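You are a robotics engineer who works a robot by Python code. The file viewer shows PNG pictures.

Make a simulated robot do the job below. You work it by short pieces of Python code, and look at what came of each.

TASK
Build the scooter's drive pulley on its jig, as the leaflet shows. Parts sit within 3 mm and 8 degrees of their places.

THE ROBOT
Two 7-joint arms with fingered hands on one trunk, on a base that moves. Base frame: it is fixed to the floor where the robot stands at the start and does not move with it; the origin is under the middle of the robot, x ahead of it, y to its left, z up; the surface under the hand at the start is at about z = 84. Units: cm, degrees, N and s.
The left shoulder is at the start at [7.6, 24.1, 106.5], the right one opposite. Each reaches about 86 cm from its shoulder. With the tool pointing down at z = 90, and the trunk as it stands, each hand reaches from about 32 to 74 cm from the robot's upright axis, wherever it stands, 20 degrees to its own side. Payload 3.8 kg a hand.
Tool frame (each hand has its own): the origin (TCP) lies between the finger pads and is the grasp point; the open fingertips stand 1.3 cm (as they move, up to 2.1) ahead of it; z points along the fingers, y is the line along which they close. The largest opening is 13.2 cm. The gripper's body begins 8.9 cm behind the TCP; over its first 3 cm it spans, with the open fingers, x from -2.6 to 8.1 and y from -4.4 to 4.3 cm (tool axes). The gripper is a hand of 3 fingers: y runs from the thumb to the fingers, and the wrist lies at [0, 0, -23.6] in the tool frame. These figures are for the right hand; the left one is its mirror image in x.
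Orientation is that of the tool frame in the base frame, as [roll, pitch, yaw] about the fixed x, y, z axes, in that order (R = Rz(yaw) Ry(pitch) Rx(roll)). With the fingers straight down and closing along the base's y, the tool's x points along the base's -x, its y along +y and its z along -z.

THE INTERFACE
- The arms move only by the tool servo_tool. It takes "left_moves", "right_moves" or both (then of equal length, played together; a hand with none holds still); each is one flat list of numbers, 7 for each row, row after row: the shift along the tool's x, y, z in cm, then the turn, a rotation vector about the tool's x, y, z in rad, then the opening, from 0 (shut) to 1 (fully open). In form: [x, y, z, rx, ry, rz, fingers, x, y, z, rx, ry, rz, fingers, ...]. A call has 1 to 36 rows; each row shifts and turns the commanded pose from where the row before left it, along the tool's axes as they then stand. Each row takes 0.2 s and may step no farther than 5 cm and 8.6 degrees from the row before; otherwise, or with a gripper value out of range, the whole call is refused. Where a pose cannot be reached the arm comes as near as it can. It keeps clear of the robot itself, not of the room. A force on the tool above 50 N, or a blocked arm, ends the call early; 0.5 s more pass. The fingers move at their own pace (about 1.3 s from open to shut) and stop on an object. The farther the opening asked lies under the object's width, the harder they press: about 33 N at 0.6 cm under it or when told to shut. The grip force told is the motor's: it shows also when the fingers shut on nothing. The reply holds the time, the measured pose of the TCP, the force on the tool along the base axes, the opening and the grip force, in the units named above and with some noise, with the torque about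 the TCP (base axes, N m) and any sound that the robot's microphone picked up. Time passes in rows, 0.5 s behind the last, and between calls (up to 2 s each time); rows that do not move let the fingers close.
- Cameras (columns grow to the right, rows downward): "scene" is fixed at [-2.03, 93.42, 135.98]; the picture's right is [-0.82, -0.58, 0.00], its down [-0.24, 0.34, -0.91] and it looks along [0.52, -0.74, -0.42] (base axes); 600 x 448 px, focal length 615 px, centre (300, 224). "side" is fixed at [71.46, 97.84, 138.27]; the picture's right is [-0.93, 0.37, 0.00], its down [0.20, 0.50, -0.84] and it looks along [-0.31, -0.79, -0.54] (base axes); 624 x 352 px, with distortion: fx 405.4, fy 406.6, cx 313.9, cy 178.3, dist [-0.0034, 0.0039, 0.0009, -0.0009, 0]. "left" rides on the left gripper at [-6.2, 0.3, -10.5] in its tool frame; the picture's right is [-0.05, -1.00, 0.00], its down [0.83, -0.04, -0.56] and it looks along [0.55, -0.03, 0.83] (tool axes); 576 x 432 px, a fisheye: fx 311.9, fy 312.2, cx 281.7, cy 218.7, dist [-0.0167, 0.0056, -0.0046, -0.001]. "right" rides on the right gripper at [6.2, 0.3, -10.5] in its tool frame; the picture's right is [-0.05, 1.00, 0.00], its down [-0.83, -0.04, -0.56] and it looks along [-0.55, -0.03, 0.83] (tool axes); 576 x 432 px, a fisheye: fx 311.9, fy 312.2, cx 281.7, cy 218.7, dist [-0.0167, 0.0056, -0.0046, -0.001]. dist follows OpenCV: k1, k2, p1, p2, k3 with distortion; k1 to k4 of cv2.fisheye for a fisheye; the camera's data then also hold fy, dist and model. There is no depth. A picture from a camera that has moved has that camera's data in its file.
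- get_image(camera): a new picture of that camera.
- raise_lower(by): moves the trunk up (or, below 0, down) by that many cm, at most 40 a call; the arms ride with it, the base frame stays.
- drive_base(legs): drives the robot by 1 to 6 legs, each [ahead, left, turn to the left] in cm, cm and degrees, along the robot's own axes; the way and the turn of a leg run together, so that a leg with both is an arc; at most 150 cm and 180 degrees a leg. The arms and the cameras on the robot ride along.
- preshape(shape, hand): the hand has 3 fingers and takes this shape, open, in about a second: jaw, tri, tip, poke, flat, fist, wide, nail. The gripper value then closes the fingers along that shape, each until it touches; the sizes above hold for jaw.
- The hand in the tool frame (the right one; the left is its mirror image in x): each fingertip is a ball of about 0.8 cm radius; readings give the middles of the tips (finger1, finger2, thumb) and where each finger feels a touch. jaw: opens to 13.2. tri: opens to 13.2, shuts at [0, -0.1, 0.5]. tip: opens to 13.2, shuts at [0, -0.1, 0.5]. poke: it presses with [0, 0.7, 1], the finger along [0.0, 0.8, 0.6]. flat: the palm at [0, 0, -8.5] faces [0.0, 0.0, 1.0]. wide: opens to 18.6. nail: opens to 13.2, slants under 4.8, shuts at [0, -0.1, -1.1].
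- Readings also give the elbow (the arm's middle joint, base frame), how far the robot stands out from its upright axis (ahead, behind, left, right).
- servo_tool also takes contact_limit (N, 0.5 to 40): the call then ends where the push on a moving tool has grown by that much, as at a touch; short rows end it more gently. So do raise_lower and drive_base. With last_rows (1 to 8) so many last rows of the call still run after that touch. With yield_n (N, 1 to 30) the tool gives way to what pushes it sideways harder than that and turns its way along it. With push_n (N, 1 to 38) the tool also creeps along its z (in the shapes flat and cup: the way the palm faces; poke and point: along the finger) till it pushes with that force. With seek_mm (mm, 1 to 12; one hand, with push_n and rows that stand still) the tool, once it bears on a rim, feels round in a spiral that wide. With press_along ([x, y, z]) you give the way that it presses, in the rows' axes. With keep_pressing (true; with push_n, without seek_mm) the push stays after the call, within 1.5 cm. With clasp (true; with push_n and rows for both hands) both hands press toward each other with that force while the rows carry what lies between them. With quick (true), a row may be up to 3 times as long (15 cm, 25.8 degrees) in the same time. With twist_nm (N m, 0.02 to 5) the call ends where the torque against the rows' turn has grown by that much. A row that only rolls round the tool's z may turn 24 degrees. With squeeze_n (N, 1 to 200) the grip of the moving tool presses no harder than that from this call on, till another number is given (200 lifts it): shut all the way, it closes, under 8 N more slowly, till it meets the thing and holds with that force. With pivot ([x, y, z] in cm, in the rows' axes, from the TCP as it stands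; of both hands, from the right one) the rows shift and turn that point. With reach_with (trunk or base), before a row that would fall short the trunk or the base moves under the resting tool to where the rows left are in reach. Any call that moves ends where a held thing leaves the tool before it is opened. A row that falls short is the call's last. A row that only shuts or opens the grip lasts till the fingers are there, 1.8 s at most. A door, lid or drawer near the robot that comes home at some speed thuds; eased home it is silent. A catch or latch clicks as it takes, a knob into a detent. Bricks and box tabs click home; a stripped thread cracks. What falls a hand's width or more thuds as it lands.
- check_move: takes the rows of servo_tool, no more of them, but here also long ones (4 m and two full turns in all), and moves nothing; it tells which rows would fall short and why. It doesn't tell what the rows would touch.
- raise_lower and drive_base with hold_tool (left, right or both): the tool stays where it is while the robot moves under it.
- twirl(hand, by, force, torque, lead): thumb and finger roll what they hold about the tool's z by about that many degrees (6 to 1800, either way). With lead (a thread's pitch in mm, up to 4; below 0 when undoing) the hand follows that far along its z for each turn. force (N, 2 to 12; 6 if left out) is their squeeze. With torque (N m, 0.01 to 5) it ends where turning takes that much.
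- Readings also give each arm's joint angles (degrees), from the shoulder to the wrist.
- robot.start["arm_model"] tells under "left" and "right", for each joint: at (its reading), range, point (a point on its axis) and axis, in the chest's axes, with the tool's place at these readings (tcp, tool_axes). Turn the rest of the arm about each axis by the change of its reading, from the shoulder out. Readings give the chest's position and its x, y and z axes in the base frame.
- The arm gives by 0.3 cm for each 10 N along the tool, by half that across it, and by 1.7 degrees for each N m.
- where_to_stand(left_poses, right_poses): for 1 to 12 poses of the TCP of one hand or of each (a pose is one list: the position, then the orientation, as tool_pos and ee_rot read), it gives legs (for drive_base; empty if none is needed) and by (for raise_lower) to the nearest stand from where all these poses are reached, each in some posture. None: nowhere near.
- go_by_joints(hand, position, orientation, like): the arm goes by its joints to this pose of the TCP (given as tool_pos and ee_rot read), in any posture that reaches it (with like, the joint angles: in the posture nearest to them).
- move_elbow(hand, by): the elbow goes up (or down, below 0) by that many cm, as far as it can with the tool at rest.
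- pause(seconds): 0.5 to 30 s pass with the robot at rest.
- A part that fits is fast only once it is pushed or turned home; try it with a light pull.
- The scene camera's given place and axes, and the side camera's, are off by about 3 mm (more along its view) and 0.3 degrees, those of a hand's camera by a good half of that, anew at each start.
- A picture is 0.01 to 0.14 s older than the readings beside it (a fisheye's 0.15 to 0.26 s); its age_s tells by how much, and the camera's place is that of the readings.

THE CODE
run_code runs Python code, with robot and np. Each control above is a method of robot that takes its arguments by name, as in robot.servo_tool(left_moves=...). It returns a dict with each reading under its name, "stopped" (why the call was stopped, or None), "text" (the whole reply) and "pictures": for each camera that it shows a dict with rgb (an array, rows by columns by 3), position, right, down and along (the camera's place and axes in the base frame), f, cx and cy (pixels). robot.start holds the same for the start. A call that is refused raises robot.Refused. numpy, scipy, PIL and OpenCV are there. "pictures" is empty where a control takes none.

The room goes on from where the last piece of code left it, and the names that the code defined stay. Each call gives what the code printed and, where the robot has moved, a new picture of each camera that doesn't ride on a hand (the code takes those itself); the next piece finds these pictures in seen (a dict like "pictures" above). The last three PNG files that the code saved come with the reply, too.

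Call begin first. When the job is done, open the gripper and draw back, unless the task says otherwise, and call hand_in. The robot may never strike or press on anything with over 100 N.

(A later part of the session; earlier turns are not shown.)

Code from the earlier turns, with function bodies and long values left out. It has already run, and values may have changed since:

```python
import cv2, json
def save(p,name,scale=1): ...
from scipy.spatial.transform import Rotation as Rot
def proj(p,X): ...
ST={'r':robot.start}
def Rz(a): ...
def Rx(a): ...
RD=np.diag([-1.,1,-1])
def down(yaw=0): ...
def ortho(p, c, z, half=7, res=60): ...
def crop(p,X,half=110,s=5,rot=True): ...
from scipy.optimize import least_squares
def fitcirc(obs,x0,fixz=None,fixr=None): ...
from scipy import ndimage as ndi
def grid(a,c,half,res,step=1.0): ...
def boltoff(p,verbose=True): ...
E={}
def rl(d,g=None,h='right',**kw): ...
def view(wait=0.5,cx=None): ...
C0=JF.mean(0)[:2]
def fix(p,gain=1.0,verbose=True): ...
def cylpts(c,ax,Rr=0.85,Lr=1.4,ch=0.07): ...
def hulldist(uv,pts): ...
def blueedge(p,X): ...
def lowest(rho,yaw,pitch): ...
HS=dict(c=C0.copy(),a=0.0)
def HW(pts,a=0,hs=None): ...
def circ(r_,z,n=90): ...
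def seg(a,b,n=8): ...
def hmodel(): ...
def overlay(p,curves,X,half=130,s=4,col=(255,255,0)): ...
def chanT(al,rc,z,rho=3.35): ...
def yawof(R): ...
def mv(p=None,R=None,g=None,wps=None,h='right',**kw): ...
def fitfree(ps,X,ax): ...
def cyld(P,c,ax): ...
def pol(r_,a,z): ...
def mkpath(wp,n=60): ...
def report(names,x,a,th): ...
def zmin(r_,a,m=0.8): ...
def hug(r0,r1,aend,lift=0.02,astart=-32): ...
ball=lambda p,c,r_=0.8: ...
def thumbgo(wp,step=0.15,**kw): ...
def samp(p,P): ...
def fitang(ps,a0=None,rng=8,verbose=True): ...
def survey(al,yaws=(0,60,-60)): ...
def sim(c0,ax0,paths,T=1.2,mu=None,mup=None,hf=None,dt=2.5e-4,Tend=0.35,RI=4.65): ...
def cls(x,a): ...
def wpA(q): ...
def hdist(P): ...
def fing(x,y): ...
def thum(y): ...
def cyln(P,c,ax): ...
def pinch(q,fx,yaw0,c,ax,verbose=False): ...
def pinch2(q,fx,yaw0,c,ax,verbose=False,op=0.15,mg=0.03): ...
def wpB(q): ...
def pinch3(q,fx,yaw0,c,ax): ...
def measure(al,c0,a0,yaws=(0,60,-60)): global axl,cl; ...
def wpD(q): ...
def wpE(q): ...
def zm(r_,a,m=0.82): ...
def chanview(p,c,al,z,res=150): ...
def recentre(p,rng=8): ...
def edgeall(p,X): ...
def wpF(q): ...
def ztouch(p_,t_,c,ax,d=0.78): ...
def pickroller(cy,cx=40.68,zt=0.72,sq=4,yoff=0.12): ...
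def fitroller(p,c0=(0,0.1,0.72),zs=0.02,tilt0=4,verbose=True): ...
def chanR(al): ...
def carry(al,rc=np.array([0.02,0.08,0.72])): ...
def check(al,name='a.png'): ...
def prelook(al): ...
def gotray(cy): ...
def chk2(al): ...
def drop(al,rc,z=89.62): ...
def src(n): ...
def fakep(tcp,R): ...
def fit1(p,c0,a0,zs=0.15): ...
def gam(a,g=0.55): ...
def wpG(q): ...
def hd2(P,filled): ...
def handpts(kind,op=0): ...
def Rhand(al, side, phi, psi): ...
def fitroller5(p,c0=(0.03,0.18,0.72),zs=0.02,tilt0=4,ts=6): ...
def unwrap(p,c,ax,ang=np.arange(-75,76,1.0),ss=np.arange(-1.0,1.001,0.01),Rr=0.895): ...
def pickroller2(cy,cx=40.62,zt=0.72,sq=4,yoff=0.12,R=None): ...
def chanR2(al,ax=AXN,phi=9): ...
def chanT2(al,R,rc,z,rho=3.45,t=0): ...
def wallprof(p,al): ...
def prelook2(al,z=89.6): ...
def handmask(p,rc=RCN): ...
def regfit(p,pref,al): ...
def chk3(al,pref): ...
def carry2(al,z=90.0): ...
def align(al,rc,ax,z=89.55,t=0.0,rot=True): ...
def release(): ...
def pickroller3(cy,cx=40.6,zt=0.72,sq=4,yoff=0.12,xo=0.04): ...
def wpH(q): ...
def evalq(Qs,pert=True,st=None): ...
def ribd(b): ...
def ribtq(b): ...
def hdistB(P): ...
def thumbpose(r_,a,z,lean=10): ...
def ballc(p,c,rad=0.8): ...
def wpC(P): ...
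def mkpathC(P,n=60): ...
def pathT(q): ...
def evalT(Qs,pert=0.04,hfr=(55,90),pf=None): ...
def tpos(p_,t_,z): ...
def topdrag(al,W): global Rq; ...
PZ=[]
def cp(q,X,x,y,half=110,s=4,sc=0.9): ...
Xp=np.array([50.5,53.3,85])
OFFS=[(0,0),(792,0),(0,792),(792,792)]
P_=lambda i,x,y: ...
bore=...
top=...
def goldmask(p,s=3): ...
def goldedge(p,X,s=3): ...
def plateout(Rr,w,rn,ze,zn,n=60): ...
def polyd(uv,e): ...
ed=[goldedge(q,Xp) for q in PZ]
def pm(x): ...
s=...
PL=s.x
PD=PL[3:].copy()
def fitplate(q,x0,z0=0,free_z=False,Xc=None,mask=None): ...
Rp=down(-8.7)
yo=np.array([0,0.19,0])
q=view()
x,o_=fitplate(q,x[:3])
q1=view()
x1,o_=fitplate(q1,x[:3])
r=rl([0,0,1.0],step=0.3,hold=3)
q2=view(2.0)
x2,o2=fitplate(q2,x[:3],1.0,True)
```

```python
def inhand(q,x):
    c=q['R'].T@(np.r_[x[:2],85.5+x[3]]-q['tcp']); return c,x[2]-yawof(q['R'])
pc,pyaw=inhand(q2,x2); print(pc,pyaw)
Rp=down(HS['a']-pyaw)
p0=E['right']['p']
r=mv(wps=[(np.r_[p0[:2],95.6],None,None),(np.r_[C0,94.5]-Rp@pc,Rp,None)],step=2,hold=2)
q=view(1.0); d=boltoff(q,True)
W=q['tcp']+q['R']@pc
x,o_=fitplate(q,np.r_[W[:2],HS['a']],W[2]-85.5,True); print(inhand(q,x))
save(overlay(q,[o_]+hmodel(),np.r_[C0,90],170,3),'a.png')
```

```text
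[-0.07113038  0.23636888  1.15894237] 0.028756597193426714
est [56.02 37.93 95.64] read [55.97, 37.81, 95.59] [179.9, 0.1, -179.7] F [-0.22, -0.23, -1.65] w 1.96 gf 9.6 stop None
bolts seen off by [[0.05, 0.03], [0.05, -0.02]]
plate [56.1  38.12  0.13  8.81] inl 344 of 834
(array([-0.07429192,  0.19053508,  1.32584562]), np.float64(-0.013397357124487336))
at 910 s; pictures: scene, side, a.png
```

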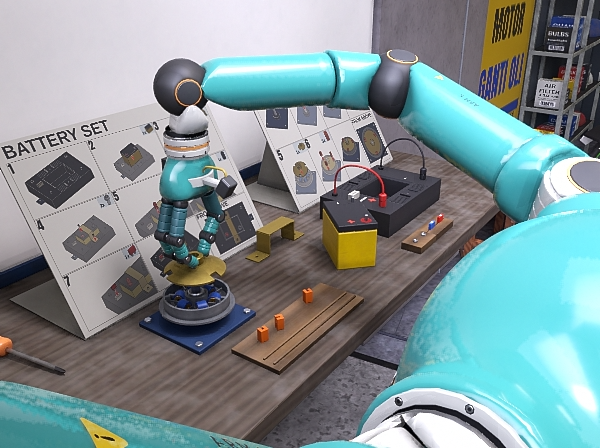

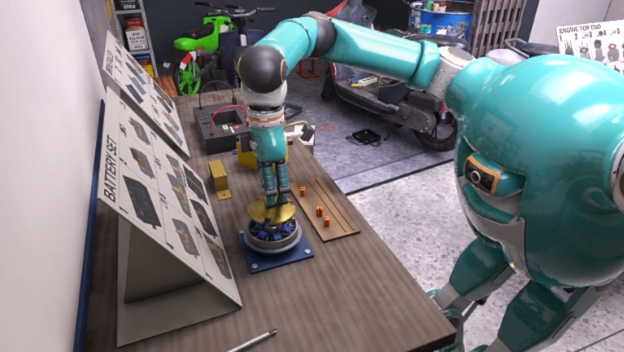

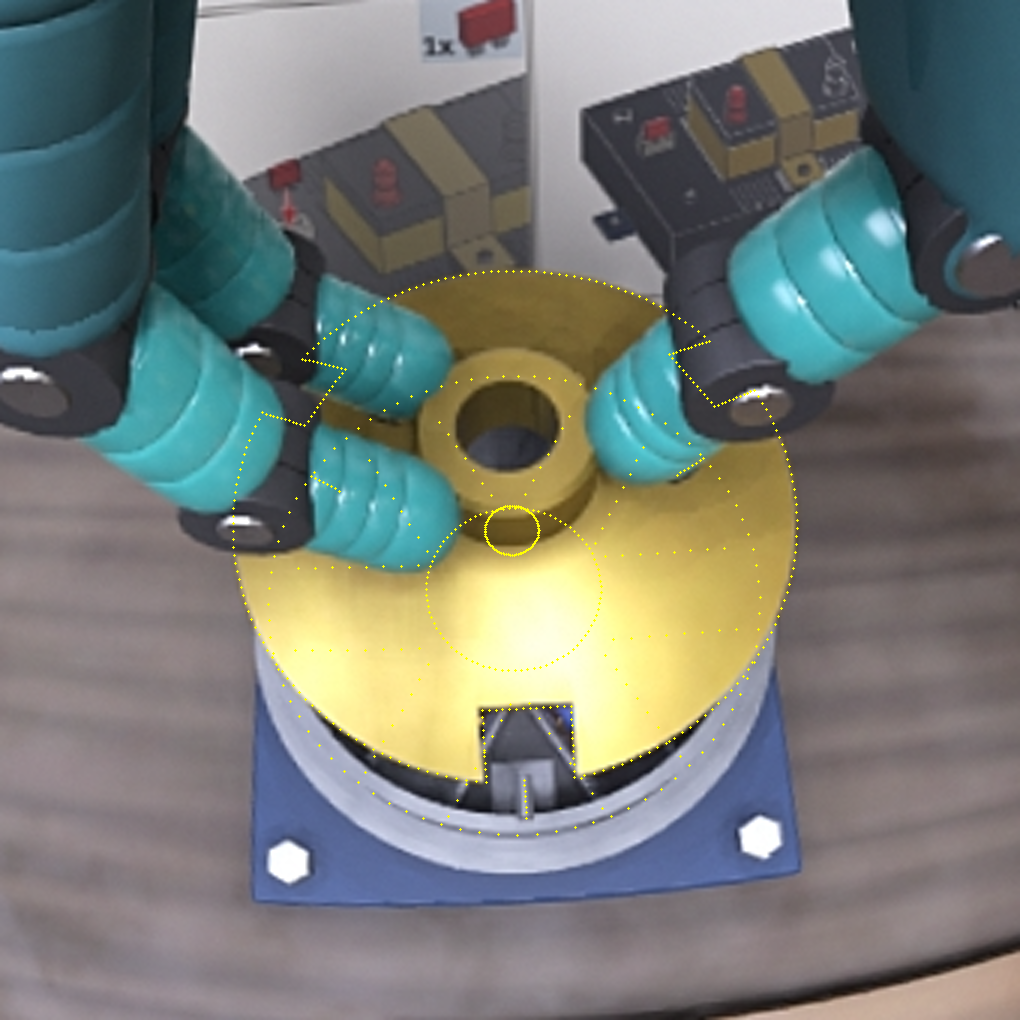

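```python
r=rl([0.06,0.10,-1.2],step=0.4,hold=2,nofuse=True)
q=view(); d=boltoff(q,True); W=q['tcp']+q['R']@pc; x,o_=fitplate(q,np.r_[W[:2],HS['a']],W[2]-85.5,True)
e=C0+d[:2]-x[:2]; print('err',e)
r=rl(np.r_[e,-0.4],step=0.2,hold=2,nofuse=True)
r=mv(np.r_[E['right']['p'][:2],92.4],step=0.15,contact_limit=3,hold=2,nofuse=True)
q=view(); d=boltoff(q,True); W=q['tcp']+q['R']@pc; x,o_=fitplate(q,np.r_[W[:2],HS['a']],W[2]-85.5,True); print(inhand(q,x))
save(overlay(q,[o_]+hmodel(),np.r_[C0,90],170,3),'a.png')
```

```text
est [56.08 38.03 94.44] read [55.99, 37.99, 94.48] [180.0, 0.1, -179.8] F [0.37, -0.48, -1.3] w 1.96 gf 10.5 stop None
bolts seen off by [[0.06, 0.02], [0.05, 0.0]]
plate [56.15 38.22 -0.2   7.61] inl 346 of 740
err [0.02559925 0.02737025]
est [56.11 38.06 94.04] read [56.03, 38.11, 93.94] [179.9, 0.1, -179.8] F [-0.33, 0.42, -1.76] w 1.96 gf 10.3 stop None
est [56.11 38.06 92.4 ] read [56.11, 38.07, 92.37] [180.0, 0.1, -179.8] F [0.41, -0.77, -1.19] w 1.93 gf 10.0 stop None
bolts seen off by [[0.03, 0.04], [0.02, -0.02]]
plate [56.1  38.2   0.2   5.49] inl 339 of 862
(array([0.01252921, 0.14063611, 1.40700229]), np.float64(0.06477986681570982))
at 916 s; pictures: scene, side, a.png
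```

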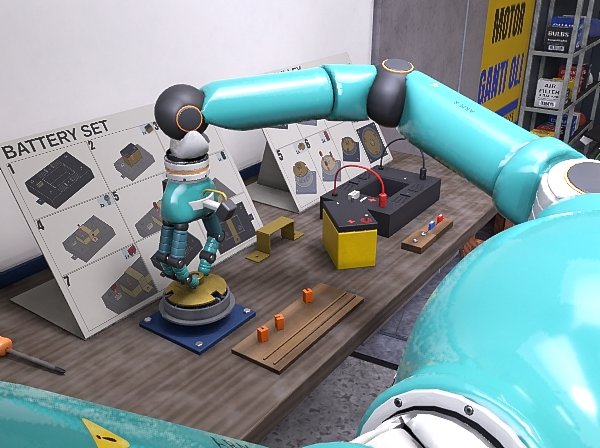

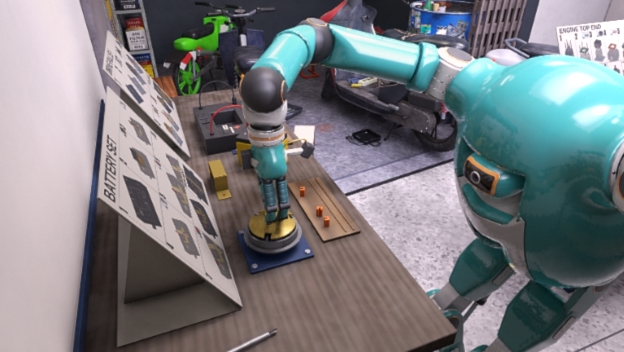

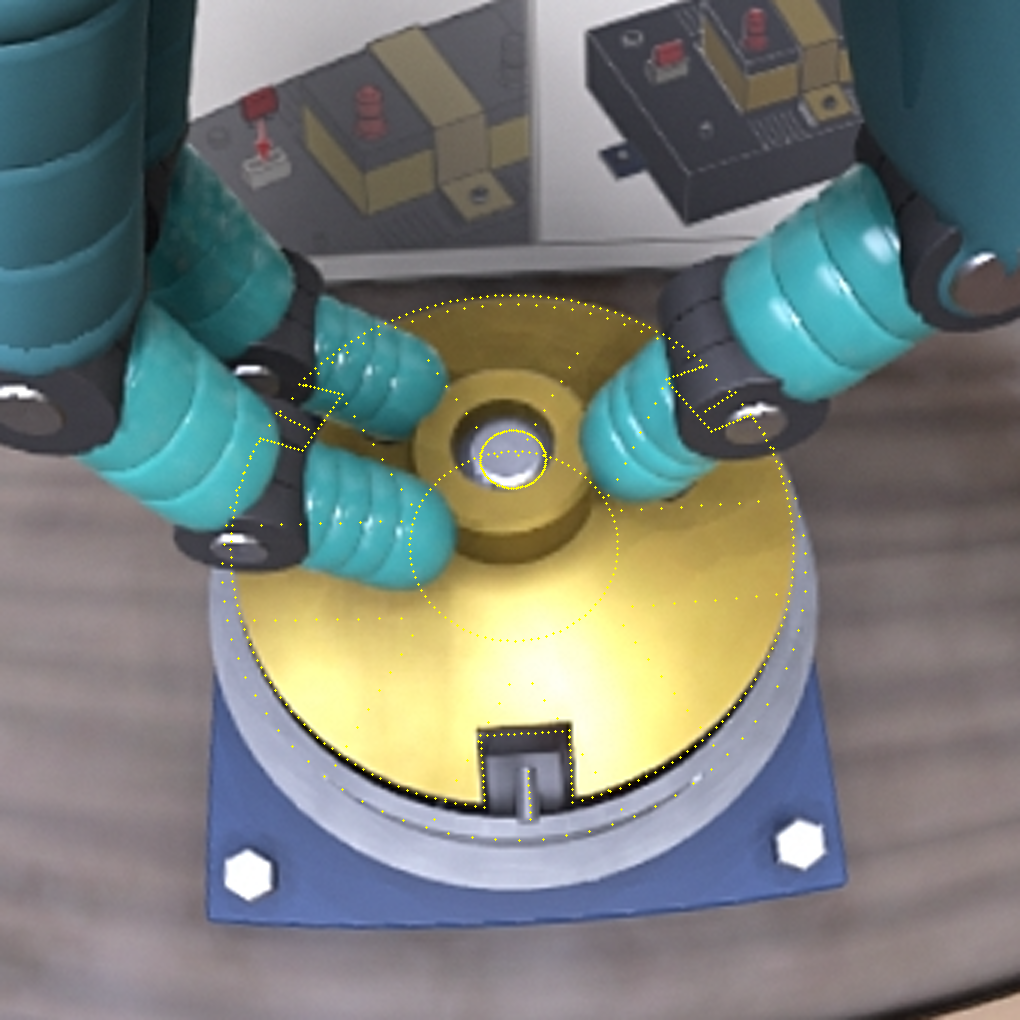

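```python
r=mv(np.r_[E['right']['p'][:2],91.3],step=0.15,contact_limit=3.5,hold=2,nofuse=True)
if not r['stopped']:
    for z in np.arange(91.2,90.3,-0.1):
        r=mv(np.r_[E['right']['p'][:2],z],hold=3,nofuse=True,quiet=True); print(round(z,2),r['right_tool_pos'],r['right_mean force'])
        if r['right_mean force'][2]>1.5: break
q=view(); W=q['tcp']+q['R']@pc; x,o_=fitplate(q,np.r_[W[:2],HS['a']],W[2]-85.5,True); print(inhand(q,x))
save(crop(q,np.r_[C0,89],150,3),'a.png')
```

```text
est [56.11 38.06 91.3 ] read [56.02, 38.12, 91.27] [179.9, 0.1, -179.8] F [0.08, 0.22, -0.82] w 1.92 gf 10.1 stop None
91.2 [56.12, 38.03, 91.11] [0.19, -1.39, -0.67]
91.1 [56.11, 38.02, 91.18] [0.04, -1.09, 0.47]
91.0 [56.11, 38.02, 91.15] [0.19, -0.67, 1.55]
plate [56.15 38.27  0.37  4.21] inl 419 of 750
(array([-0.04234125,  0.21371829,  1.29304187]), np.float64(0.23523520063779566))
at 921 s; pictures: scene, side, a.png
```

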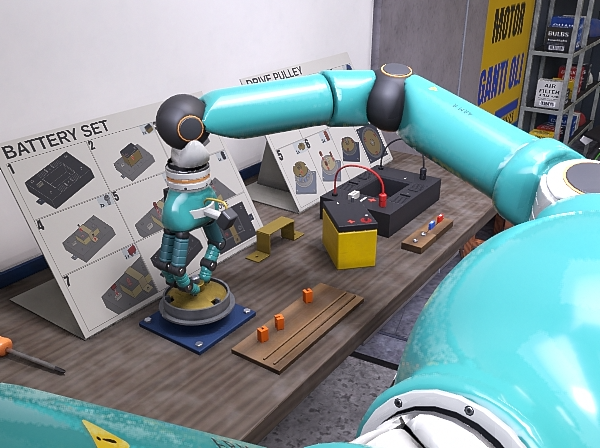

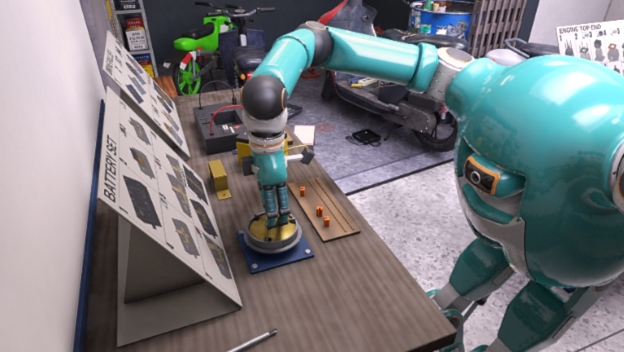

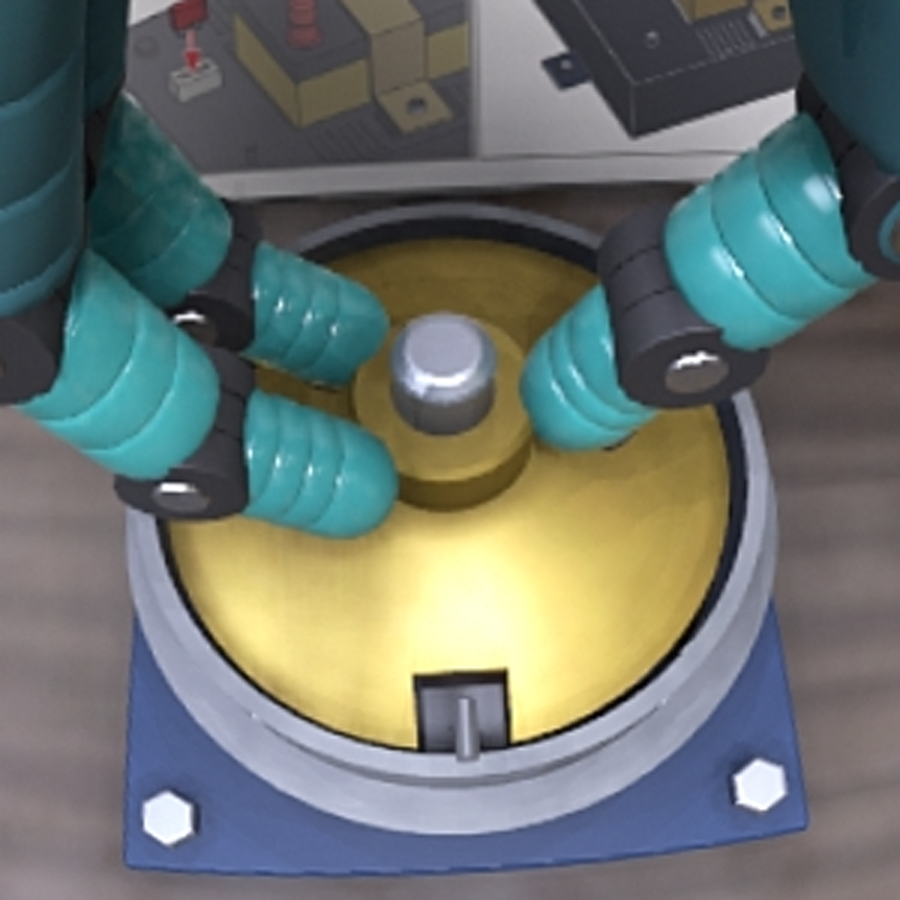

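```python
r=rl([0,0,0.08],hold=1,quiet=True); r=rl([0,0,0],g=0.35,hold=1); r=rl([0,0,3],g=0.6,step=1,quiet=True)
NZ_=[]
for a in (180,300,60):
    yw=a-180 if a!=60 else -120
    X=np.r_[C0,93.5]+Rz(a)@np.array([-1.6,0,0])
    r=mv(X,down(yw),g=0.7,quiet=True); NZ_.append(fix(view(),verbose=True))
ims=[]
for a,q in zip((180,300,60),NZ_):
    x,o_=fitplate(q,np.r_[C0,0.2],4.22,True)
    ims.append(np.vstack([overlay(q,[o_]+hmodel(),np.r_[C0,89],110,3),cv2.resize(gam(crop(q,np.r_[C0,88.5]+Rz(a)@np.array([4,0,0]),30,11),0.75),(660,660))]))
save(np.hstack(ims),'a.png')
```

```text
est [56.11 38.05 91.1 ] read [56.1, 38.01, 91.14] [179.9, 0.1, -179.8] F [-0.02, -0.02, 0.52] w 4.67 gf 0.1 stop None
bolts seen off by [[0.05, -0.03], [0.01, -0.08]]
bolts seen off by [[0.01, 0.12], [-0.04, 0.02]]
bolts seen off by [[0.02, -0.03], [0.0, -0.02]]
plate [56.1  38.23  0.39  4.32] inl 544 of 557
plate [56.1  38.2   1.05  4.39] inl 494 of 555
plate [56.11 38.22  0.14  4.26] inl 507 of 555
at 938 s; pictures: scene, side, a.png
```

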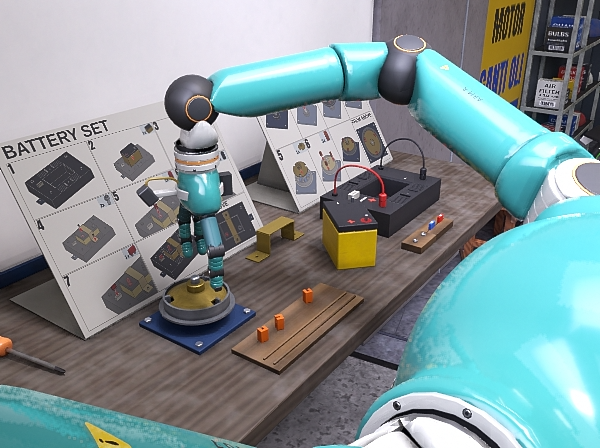

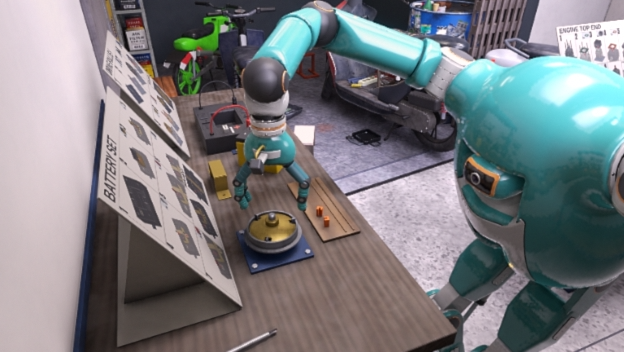

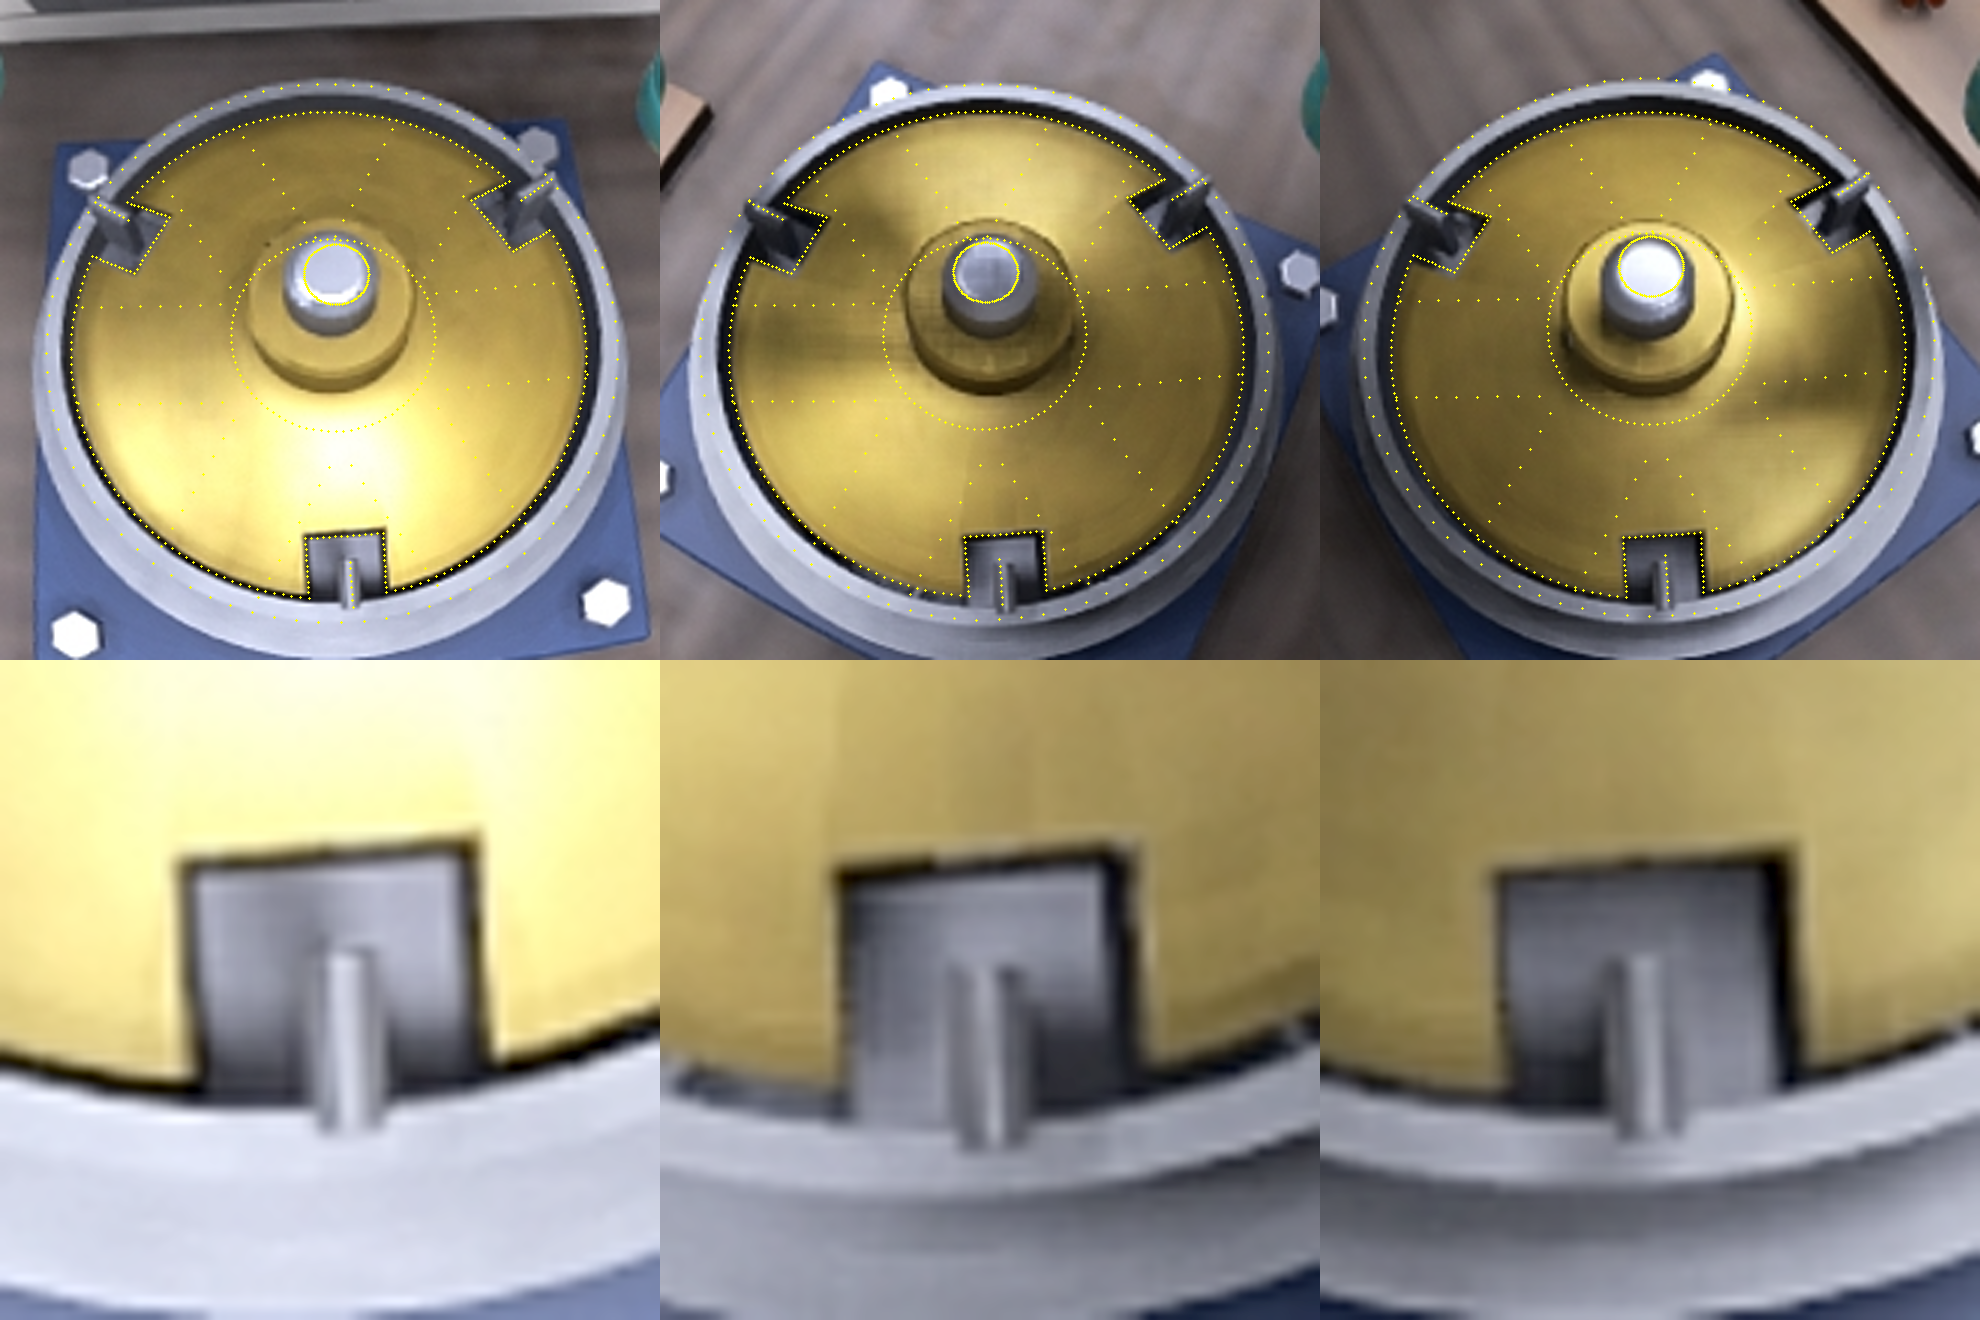

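```python
SZ=[]
mv(np.r_[C0,95.5],quiet=True)
for X,yw in (((44.3,35.7,90),0),((44.3,35.7,90),-90),((43,35.7,90),-170),((44.3,35.7,90),80)):
    mv(np.array(X)+[0,0,4],down(yw),g=0.8,quiet=True); mv(np.array(X),quiet=True); SZ.append(view()); mv(np.array(X)+[0,0,4],quiet=True)
Xs=np.array([44.3,35.7,86])
save(np.vstack([np.hstack([crop(q,Xs,75,6) for q in SZ[:2]]),np.hstack([crop(q,Xs,75,6) for q in SZ[2:]])]),'a.png')
```

```text
at 963 s; pictures: scene, side, a.png
```

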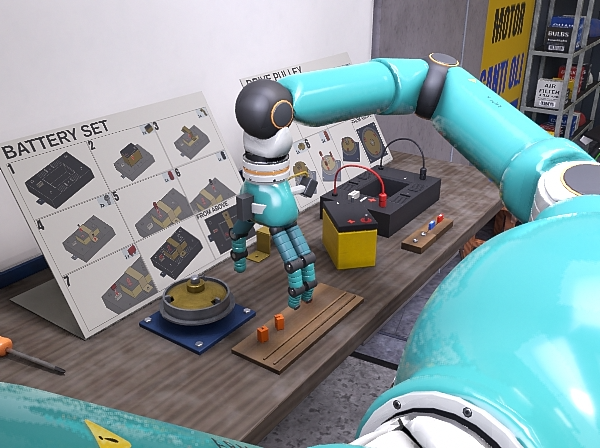

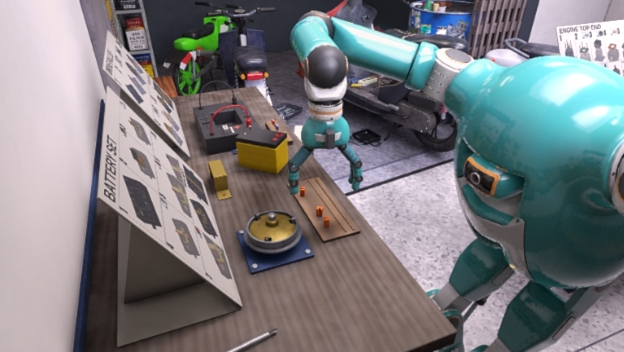

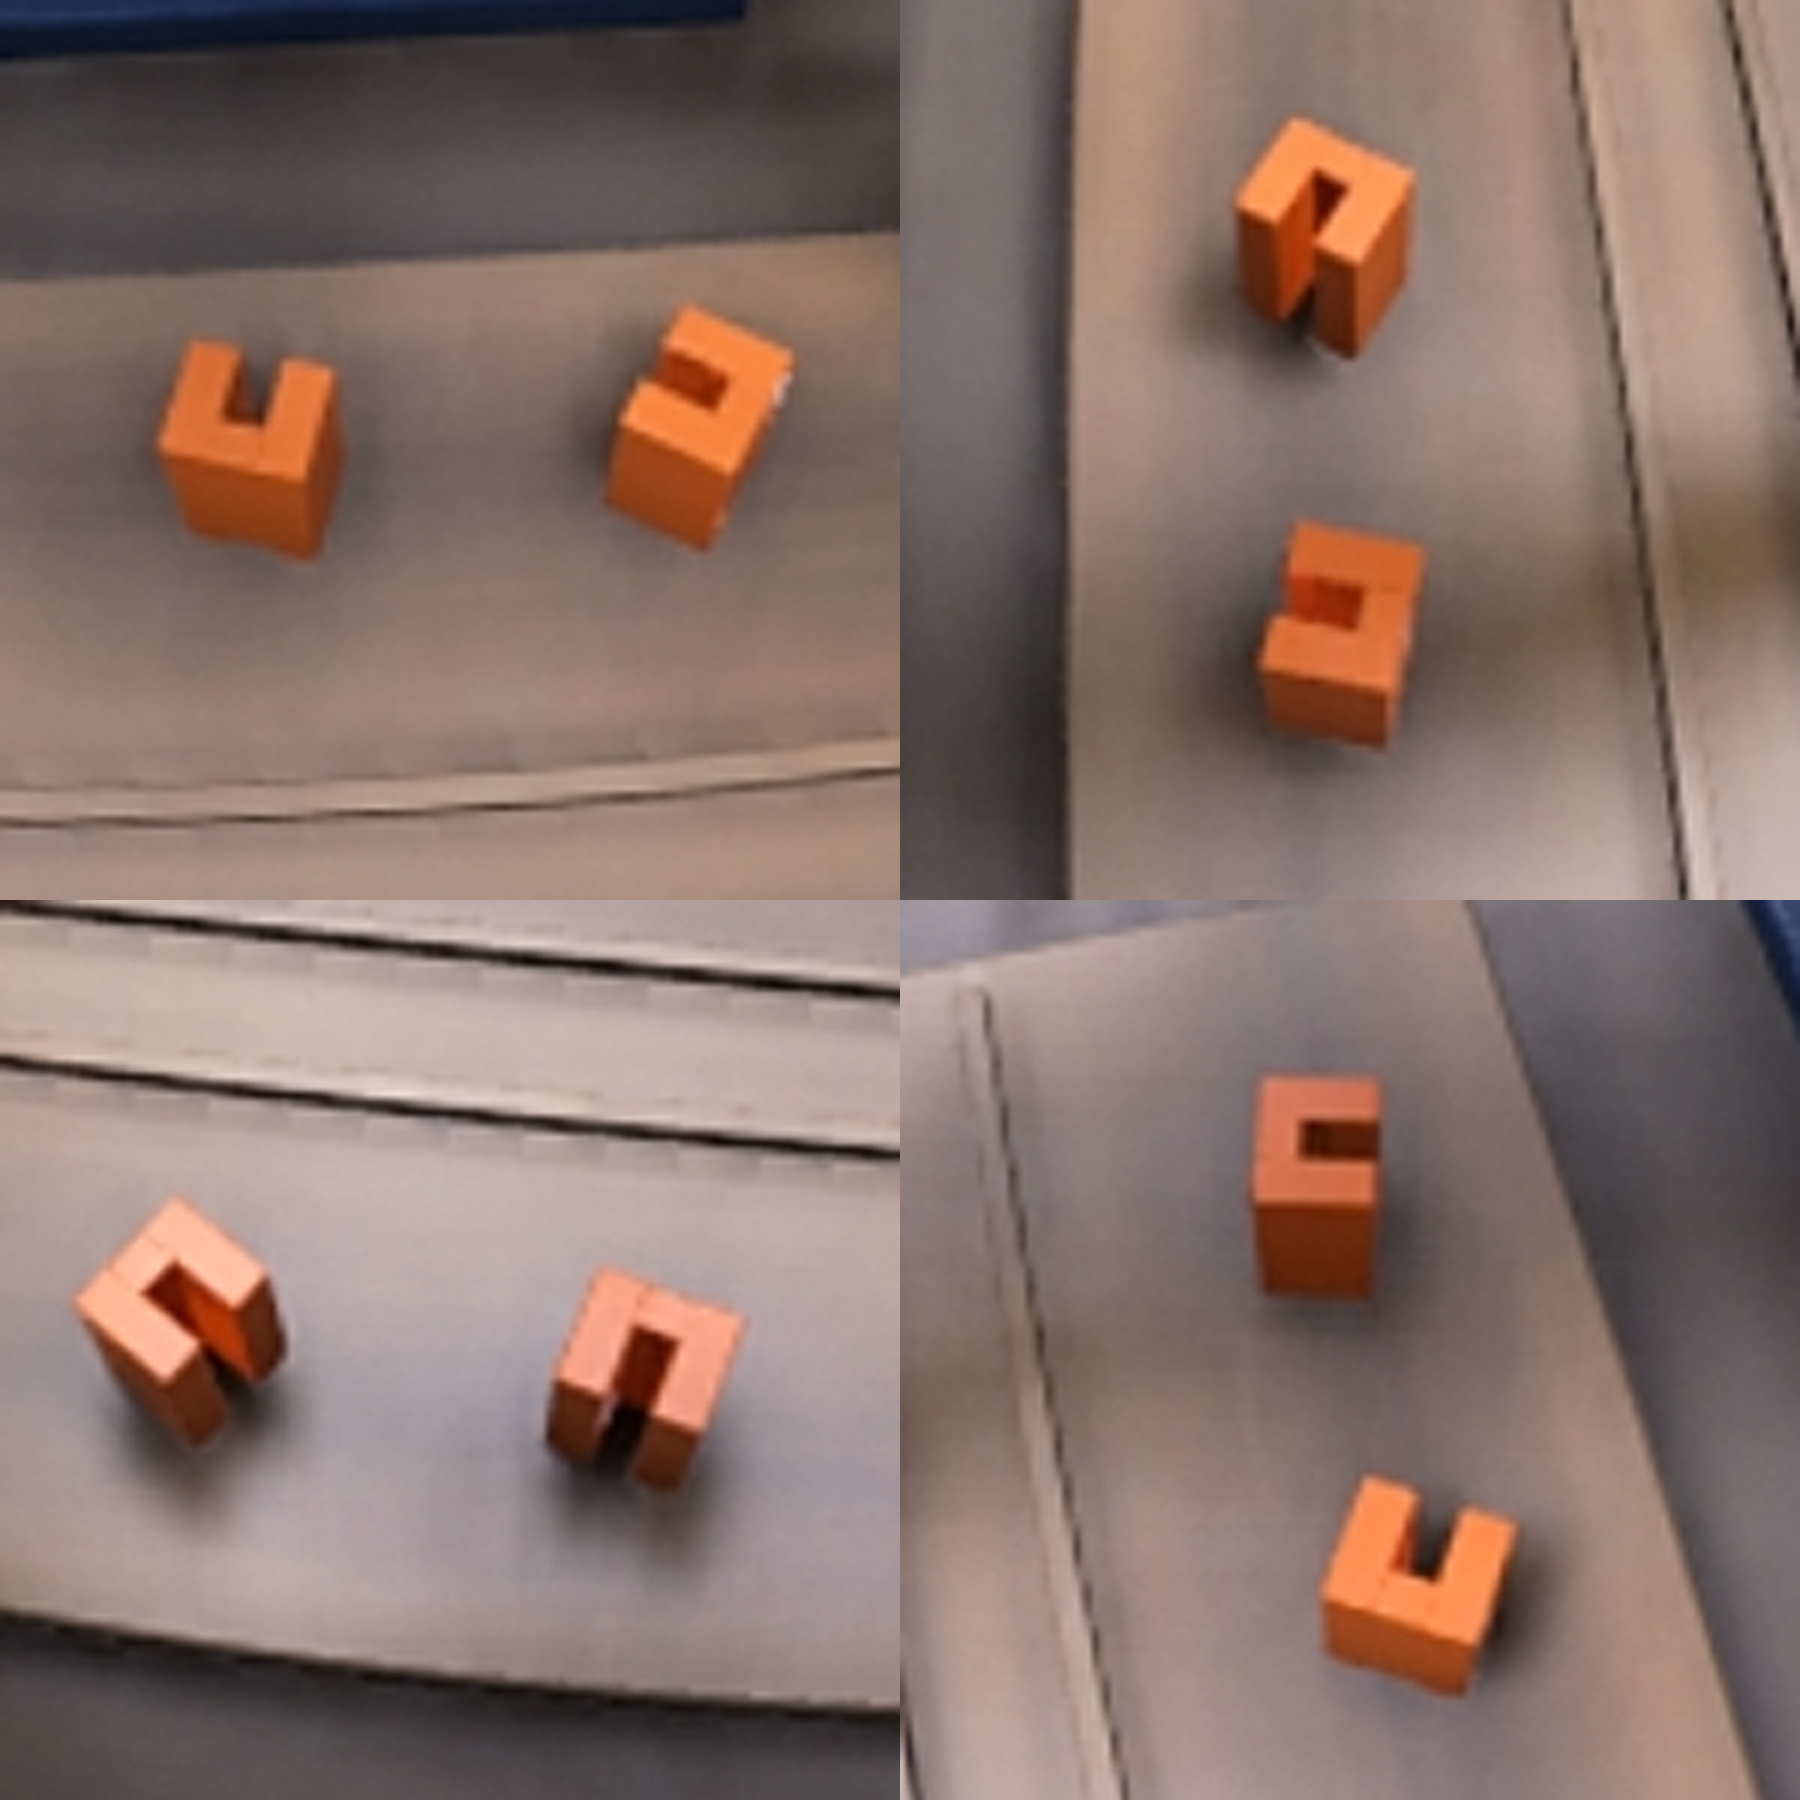

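```python
OB={'A':[dict(BL=(160,445),BR=(305,478),FR=(334,368),FL=(196,340),TL=(238,346),TR=(284,360),SL=(222,420),SR=(264,425),BLb=(190,535),BRb=(317,560)),
 dict(FL=(1258,662),BL=(1392,692),BR=(1424,548),FR=(1300,520),TR=(1287,572),TL=(1272,617),SR=(1365,590),SL=(1358,632),FLb=(1266,725),BLb=(1387,750)),
 dict(BL=(748,1320),BR=(603,1266),FR=(555,1378),FL=(703,1432),TR=(603,1393),TL=(656,1415),SR=(637,1325),SL=(682,1338),FLb=(680,1492),FRb=(545,1445)),
 dict(BL=(1262,1078),FL=(1382,1078),FR=(1378,1205),BR=(1254,1203),TL=(1380,1122),TR=(1380,1162),SL=(1300,1120),SR=(1298,1160),BRb=(1262,1297),FRb=(1370,1302))],
'B':[dict(FR=(688,305),BR=(795,352),BL=(732,472),FL=(622,420),TR=(662,350),TL=(642,382),SR=(729,378),SL=(714,410),FLb=(604,503),BLb=(708,550)),
 dict(BR=(1298,118),BL=(1416,172),FL=(1358,266),FR=(1237,208),TR=(1277,224),TL=(1315,243),SR=(1314,170),SL=(1350,186),FLb=(1355,360),FRb=(1241,303)),
 dict(BL=(178,1195),BR=(74,1302),FR=(163,1382),FL=(270,1272),TL=(238,1310),TR=(200,1346),SL=(177,1260),SR=(140,1295),FRb=(197,1448),FLb=(290,1345)),
 dict(BL=(1322,1602),BR=(1478,1645),FR=(1520,1522),FL=(1368,1475),TL=(1418,1490),TR=(1467,1508),SL=(1388,1572),SR=(1438,1585),BLb=(1326,1658),BRb=(1463,1697))]}
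def spt(k,D,W,s_,sd,zt,H):
    x={'B':-D/2,'F':D/2,'T':D/2,'S':D/2-sd}[k[0]]; y=(W/2 if k[0] in 'BF' else s_/2)*(1 if k[1]=='L' else -1)
    return np.array([x,y,zt-(H if k.endswith('b') else 0)])
OF4=[(0,0),(900,0),(0,900),(900,900)]
def res(x):
    out=[]
    for j,nm in enumerate('AB'):
        for i,d in enumerate(OB[nm]):
            for k,(u,v) in d.items():
                _,uu,vv=cp(SZ[i],Xs,u-OF4[i][0],v-OF4[i][1],75,6,1)
                out+=list(proj(SZ[i],Rz(x[3*j+2])@spt(k,*x[6:12])+[x[3*j],x[3*j+1],0]+np.r_[x[12+2*i:14+2*i],0])[0]-[uu,vv])
    return np.r_[out,x[12:]*5]
s=least_squares(res,np.r_[44.3,37.6,-15,44.3,33.7,60,1.0,1.2,0.4,0.65,86.9,2,np.zeros(8)])
print(s.x.round(3),np.sqrt(np.mean(s.fun**2))); SLX=s.x
```

```text
[ 4.4400e+01  3.7311e+01 -1.5479e+01  4.4362e+01  3.3537e+01  5.8035e+01
  1.0220e+00  1.2110e+00  3.8300e-01  6.5200e-01  8.6717e+01  1.8500e+00
  2.6000e-02 -4.0000e-03 -9.0000e-03  3.7000e-02 -2.5000e-02 -1.8000e-02
  7.0000e-03 -1.4000e-02] 0.36992758930819414
at 963 s; pictures: none, as the robot has not moved
```

```python
SD,SW,SS_,SSD,SH=1.01,1.2,0.39,0.65,1.84
SPOLY=np.array([[-SD/2,SW/2],[-SD/2,-SW/2],[SD/2,-SW/2],[SD/2,-SS_/2],[SD/2-SSD,-SS_/2],[SD/2-SSD,SS_/2],[SD/2,SS_/2],[SD/2,SW/2]])
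SBOX=[([-SD/2,-SW/2,-SH],[SD/2-SSD,SW/2,0]),([-SD/2,SS_/2,-SH],[SD/2,SW/2,0]),([-SD/2,-SW/2,-SH],[SD/2,-SS_/2,0])]
def sedges(step=0.06):
    P=[];T=[]
    for i in range(8):
        a,b=SPOLY[i],SPOLY[(i+1)%8]
        for A,B in ((np.r_[a,0],np.r_[b,0]),(np.r_[a,-SH],np.r_[b,-SH]),(np.r_[a,0],np.r_[a,-SH])):
            L=np.linalg.norm(B-A); s_=np.arange(0.09,L-0.08,step)/L
            P+=list(A+np.outer(s_,B-A)); T+=[(B-A)/L]*len(s_)
    return np.array(P),np.array(T)
SP,STg=sedges()
def svis(cam):
    d=cam-SP; d/=np.linalg.norm(d,axis=1)[:,None]; o=SP+d*0.02; vis=np.ones(len(SP),bool)
    for lo,hi in SBOX:
        t0=(np.array(lo)+0.003-o)/d; t1=(np.array(hi)-0.003-o)/d
        tn=np.minimum(t0,t1).max(1); tf=np.maximum(t0,t1).min(1); vis&=~((tn<tf)&(tf>0))
    return vis
def tealmask(p):
    f=cv2.GaussianBlur(p['rgb'].astype(np.float32),(0,0),0.7); return ndi.binary_dilation((f[...,1]-f[...,0]>10)&(f[...,2]-f[...,0]>8),iterations=2)
def track(p,P,T,rad=2.5,mask=None,thr=6):
    uv=proj(p,P); tg=proj(p,P+0.02*T)-uv; tg/=np.linalg.norm(tg,axis=1)[:,None]+1e-9; n=np.c_[-tg[:,1],tg[:,0]]
    ss=np.arange(-rad-0.5,rad+0.51,0.25); Q_=(uv[:,None]+ss[None,:,None]*n[:,None]).astype(np.float32)
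    g=gam(p['rgb'],0.7).astype(np.float32); V=sum(cv2.remap(g,Q_[...,0]+k*tg[:,:1].astype(np.float32),Q_[...,1]+k*tg[:,1:].astype(np.float32),cv2.INTER_CUBIC) for k in (-0.7,0,0.7))/3
    Y=V@np.array([0.45,0.45,0.1],np.float32); D=np.abs(Y[:,4:]-Y[:,:-4])+0.25*np.abs((V[:,4:,0]-V[:,4:,2])-(V[:,:-4,0]-V[:,:-4,2])); sc=ss[2:-2]
    j=(D*np.exp(-0.5*(sc/(rad*0.9))**2)).argmax(1); i=np.arange(len(j)); jj=j.clip(1,len(sc)-2)
    den=D[i,jj-1]-2*D[i,jj]+D[i,jj+1]; off=sc[jj]+np.clip(0.125*(D[i,jj-1]-D[i,jj+1])/np.where(np.abs(den)<1e-6,-1,den),-0.4,0.4)
    ok=(D[i,j]>thr)&(j==jj)
    if mask is not None: ok&=~mask[uv[:,1].round().astype(int).clip(0,431),uv[:,0].round().astype(int).clip(0,575)]
    return uv+off[:,None]*n,n,ok,np.minimum(D[i,j]/25,1)
def fitslider(p,c,R,sig=(0.5,0.5,0.02,0.1,0.1,15),rads=(5,3,2,1.5),verbose=True):
    # c: top centre (world), R: slider axes (x = slot opening); sig: priors (x,y,z cm; rx,ry,rz deg) in slider axes
    c0,R0=np.array(c,float),R; x=np.zeros(6); mk=tealmask(p); sig=np.array(sig,float)
    pose_=lambda x:(c0+R0@x[:3],R0@Rot.from_rotvec(np.radians(x[3:])).as_matrix())
    for rad in rads:
        c,R=pose_(x); v=svis(R.T@(p['position']-c)); P=SP[v]
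        e,n,ok,w=track(p,P@R.T+c,STg[v]@R.T,rad,mk)
        def res(x):
            c,R=pose_(x); d=((proj(p,P[ok]@R.T+c)-e[ok])*n[ok]).sum(1)
            return np.r_[np.sqrt(w[ok])*np.sign(d)*np.sqrt(np.log1p((d/(0.25*rad))**2))*0.25*rad,x/sig*1.0]
        s=least_squares(res,x,x_scale=[.1,.1,.1,3,3,3]); x=s.x
    c,R=pose_(x); d=((proj(p,P[ok]@R.T+c)-e[ok])*n[ok]).sum(1)
    if verbose: print('slider fit n',ok.sum(),'inl',(np.abs(d)<0.6).sum(),'med',np.median(np.abs(d)).round(2),'dx',x.round(2))
    return c,R,P@R.T+c
mv(np.array([45,24.9,94]),down(0),g=0.6,quiet=True); mv(np.array([45,24.9,90]),quiet=True); qc=view()
cA,RA,PA=fitslider(SZ[0],[44.4,37.31,86.72],Rz(-15.5)); cB,RB_,PB=fitslider(SZ[0],[44.36,33.54,86.72],Rz(58))
save(np.hstack([overlay(SZ[0],[PA,PB],Xs,60,7),grid(ortho(qc,[45,24.9],86.72,3.5,120),[45,24.9],3.5,120)]),'a.png')
```

```text
slider fit n 216 inl 178 med 0.31 dx [ 0.01  0.    0.   -0.01  0.    0.35]
slider fit n 207 inl 170 med 0.3 dx [ 0.01 -0.02  0.   -0.01  0.   -0.77]
at 967 s; pictures: scene, side, a.png
```

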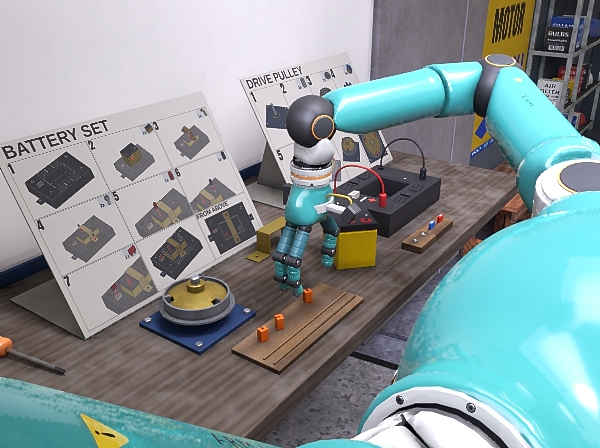

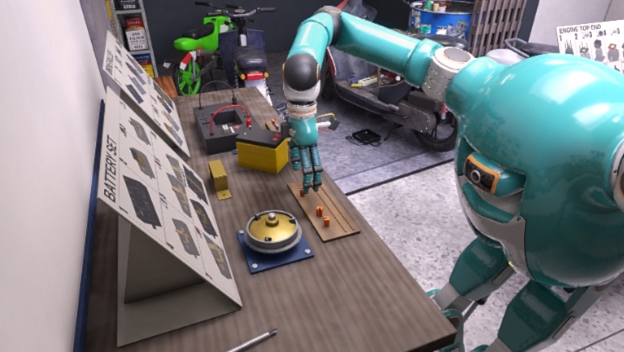

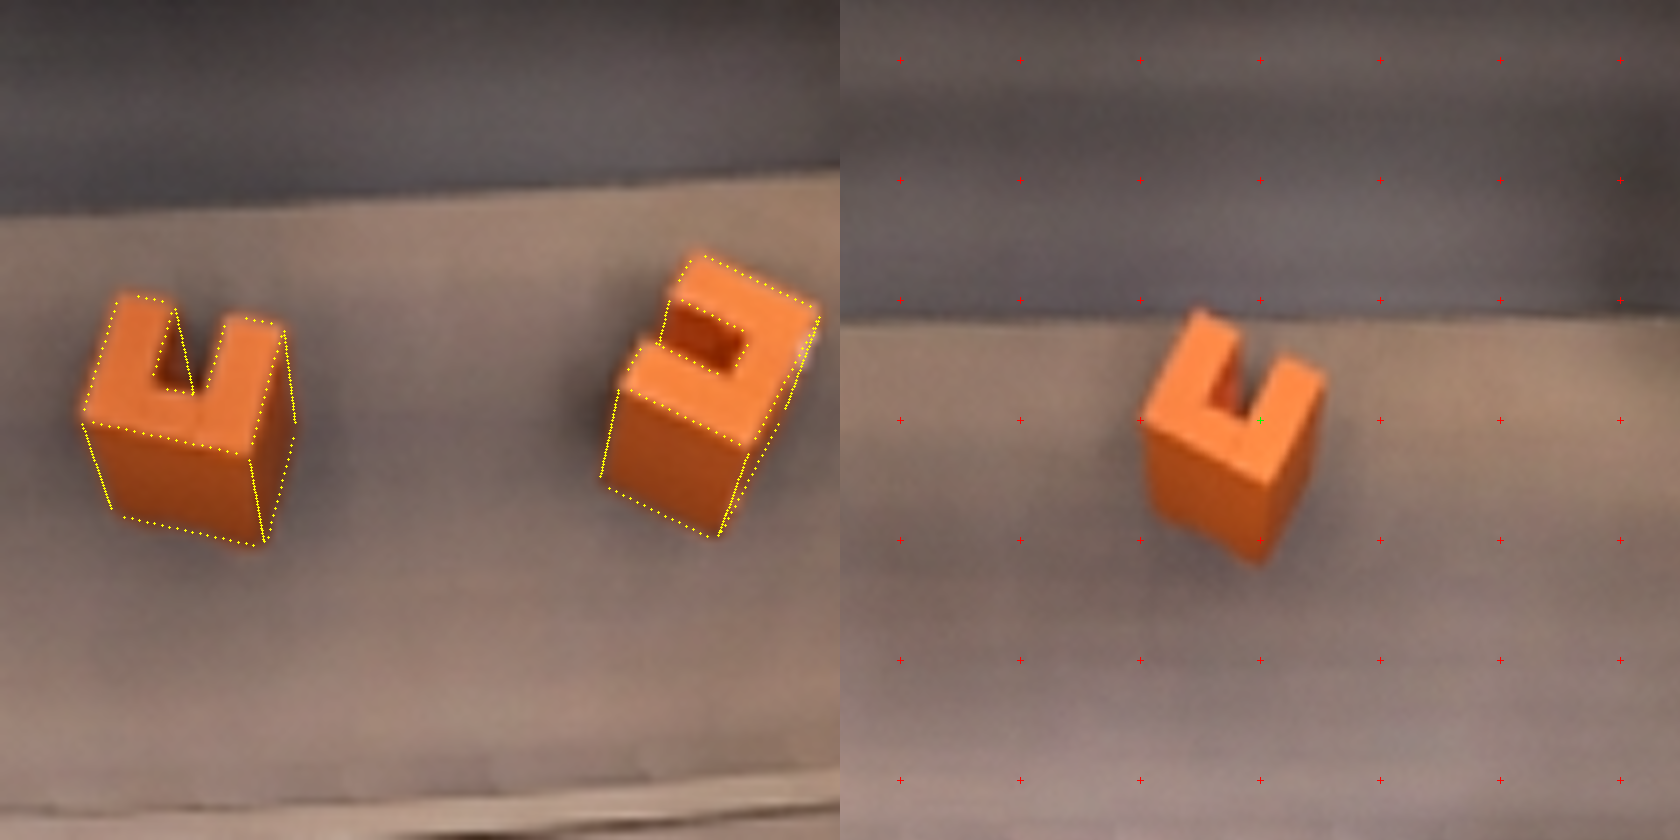

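```python
cC,RC_,PC=fitslider(qc,[45.18,25.1,86.72],Rz(-28)); print(cC,yawof(RC_@RD))
def sR(sdir,yawh): return Rz(yawh)@Rx(2)@RD
STOOL=np.array([0.0,0.2,0.1])
def ang(R): return np.degrees(np.arctan2(R[1,0],R[0,0]))
def straddle(c,sdir,yawh):
    R=sR(sdir,yawh); p0=E['right']['p']
    mv(wps=[(np.r_[p0[:2],max(p0[2],93)],None,None),(np.array(c)-R@STOOL+[0,0,6],R,0.15),(np.array(c)-R@STOOL+[0,0,1.8],None,None)],step=3,quiet=True)
    q=view(); c,Rs,P=fitslider(q,c,Rz(sdir)); yawh+=(ang(Rs)-sdir+180)%360-180; sdir=ang(Rs); R=sR(sdir,yawh)
    r=mv(c-R@STOOL,R,step=0.4,contact_limit=3)
    for i in range(4):
        q=view(); c,Rs,P=fitslider(q,c,Rs); d=R.T@(c-q['tcp'])-STOOL; print('off',d.round(2),'yaw',round(ang(Rs)-sdir,1))
        if np.abs(d[:2]).max()<0.06: break
        rl((R@d)*[1,1,0],quiet=True,nofuse=True)
    return q,c,Rs,P
q,cS,RS,P=straddle(cB,57.5,-122.5)
save(gam(overlay(q,[P],cS,60,7),0.8),'a.png'); print(ST['r']['right_fingertips'])
```

```text
slider fit n 218 inl 175 med 0.24 dx [-0.01  0.03  0.   -0.   -0.    1.81]
[45.18094119 25.13228412 86.72144379] -26.194444382954725
slider fit n 236 inl 189 med 0.22 dx [-0.05 -0.11  0.    0.01 -0.   -1.37]
est [44.22 33.55 86.81] read [44.08, 33.55, 86.78] [177.9, -0.2, 56.2] F [-0.3, 0.8, 0.1] w 1.92 gf 0.0 stop None
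slider fit n 274 inl 173 med 0.47 dx [-0.08  0.06  0.   -0.   -0.01 -0.6 ]
off [-0.04 -0.01 -0.02] yaw -0.6
[[1.24, 1.69, 0.52], [-1.2, 1.82, 0.44], [-0.07, -1.86, 0.41]]
at 974 s; pictures: scene, side, a.png
```

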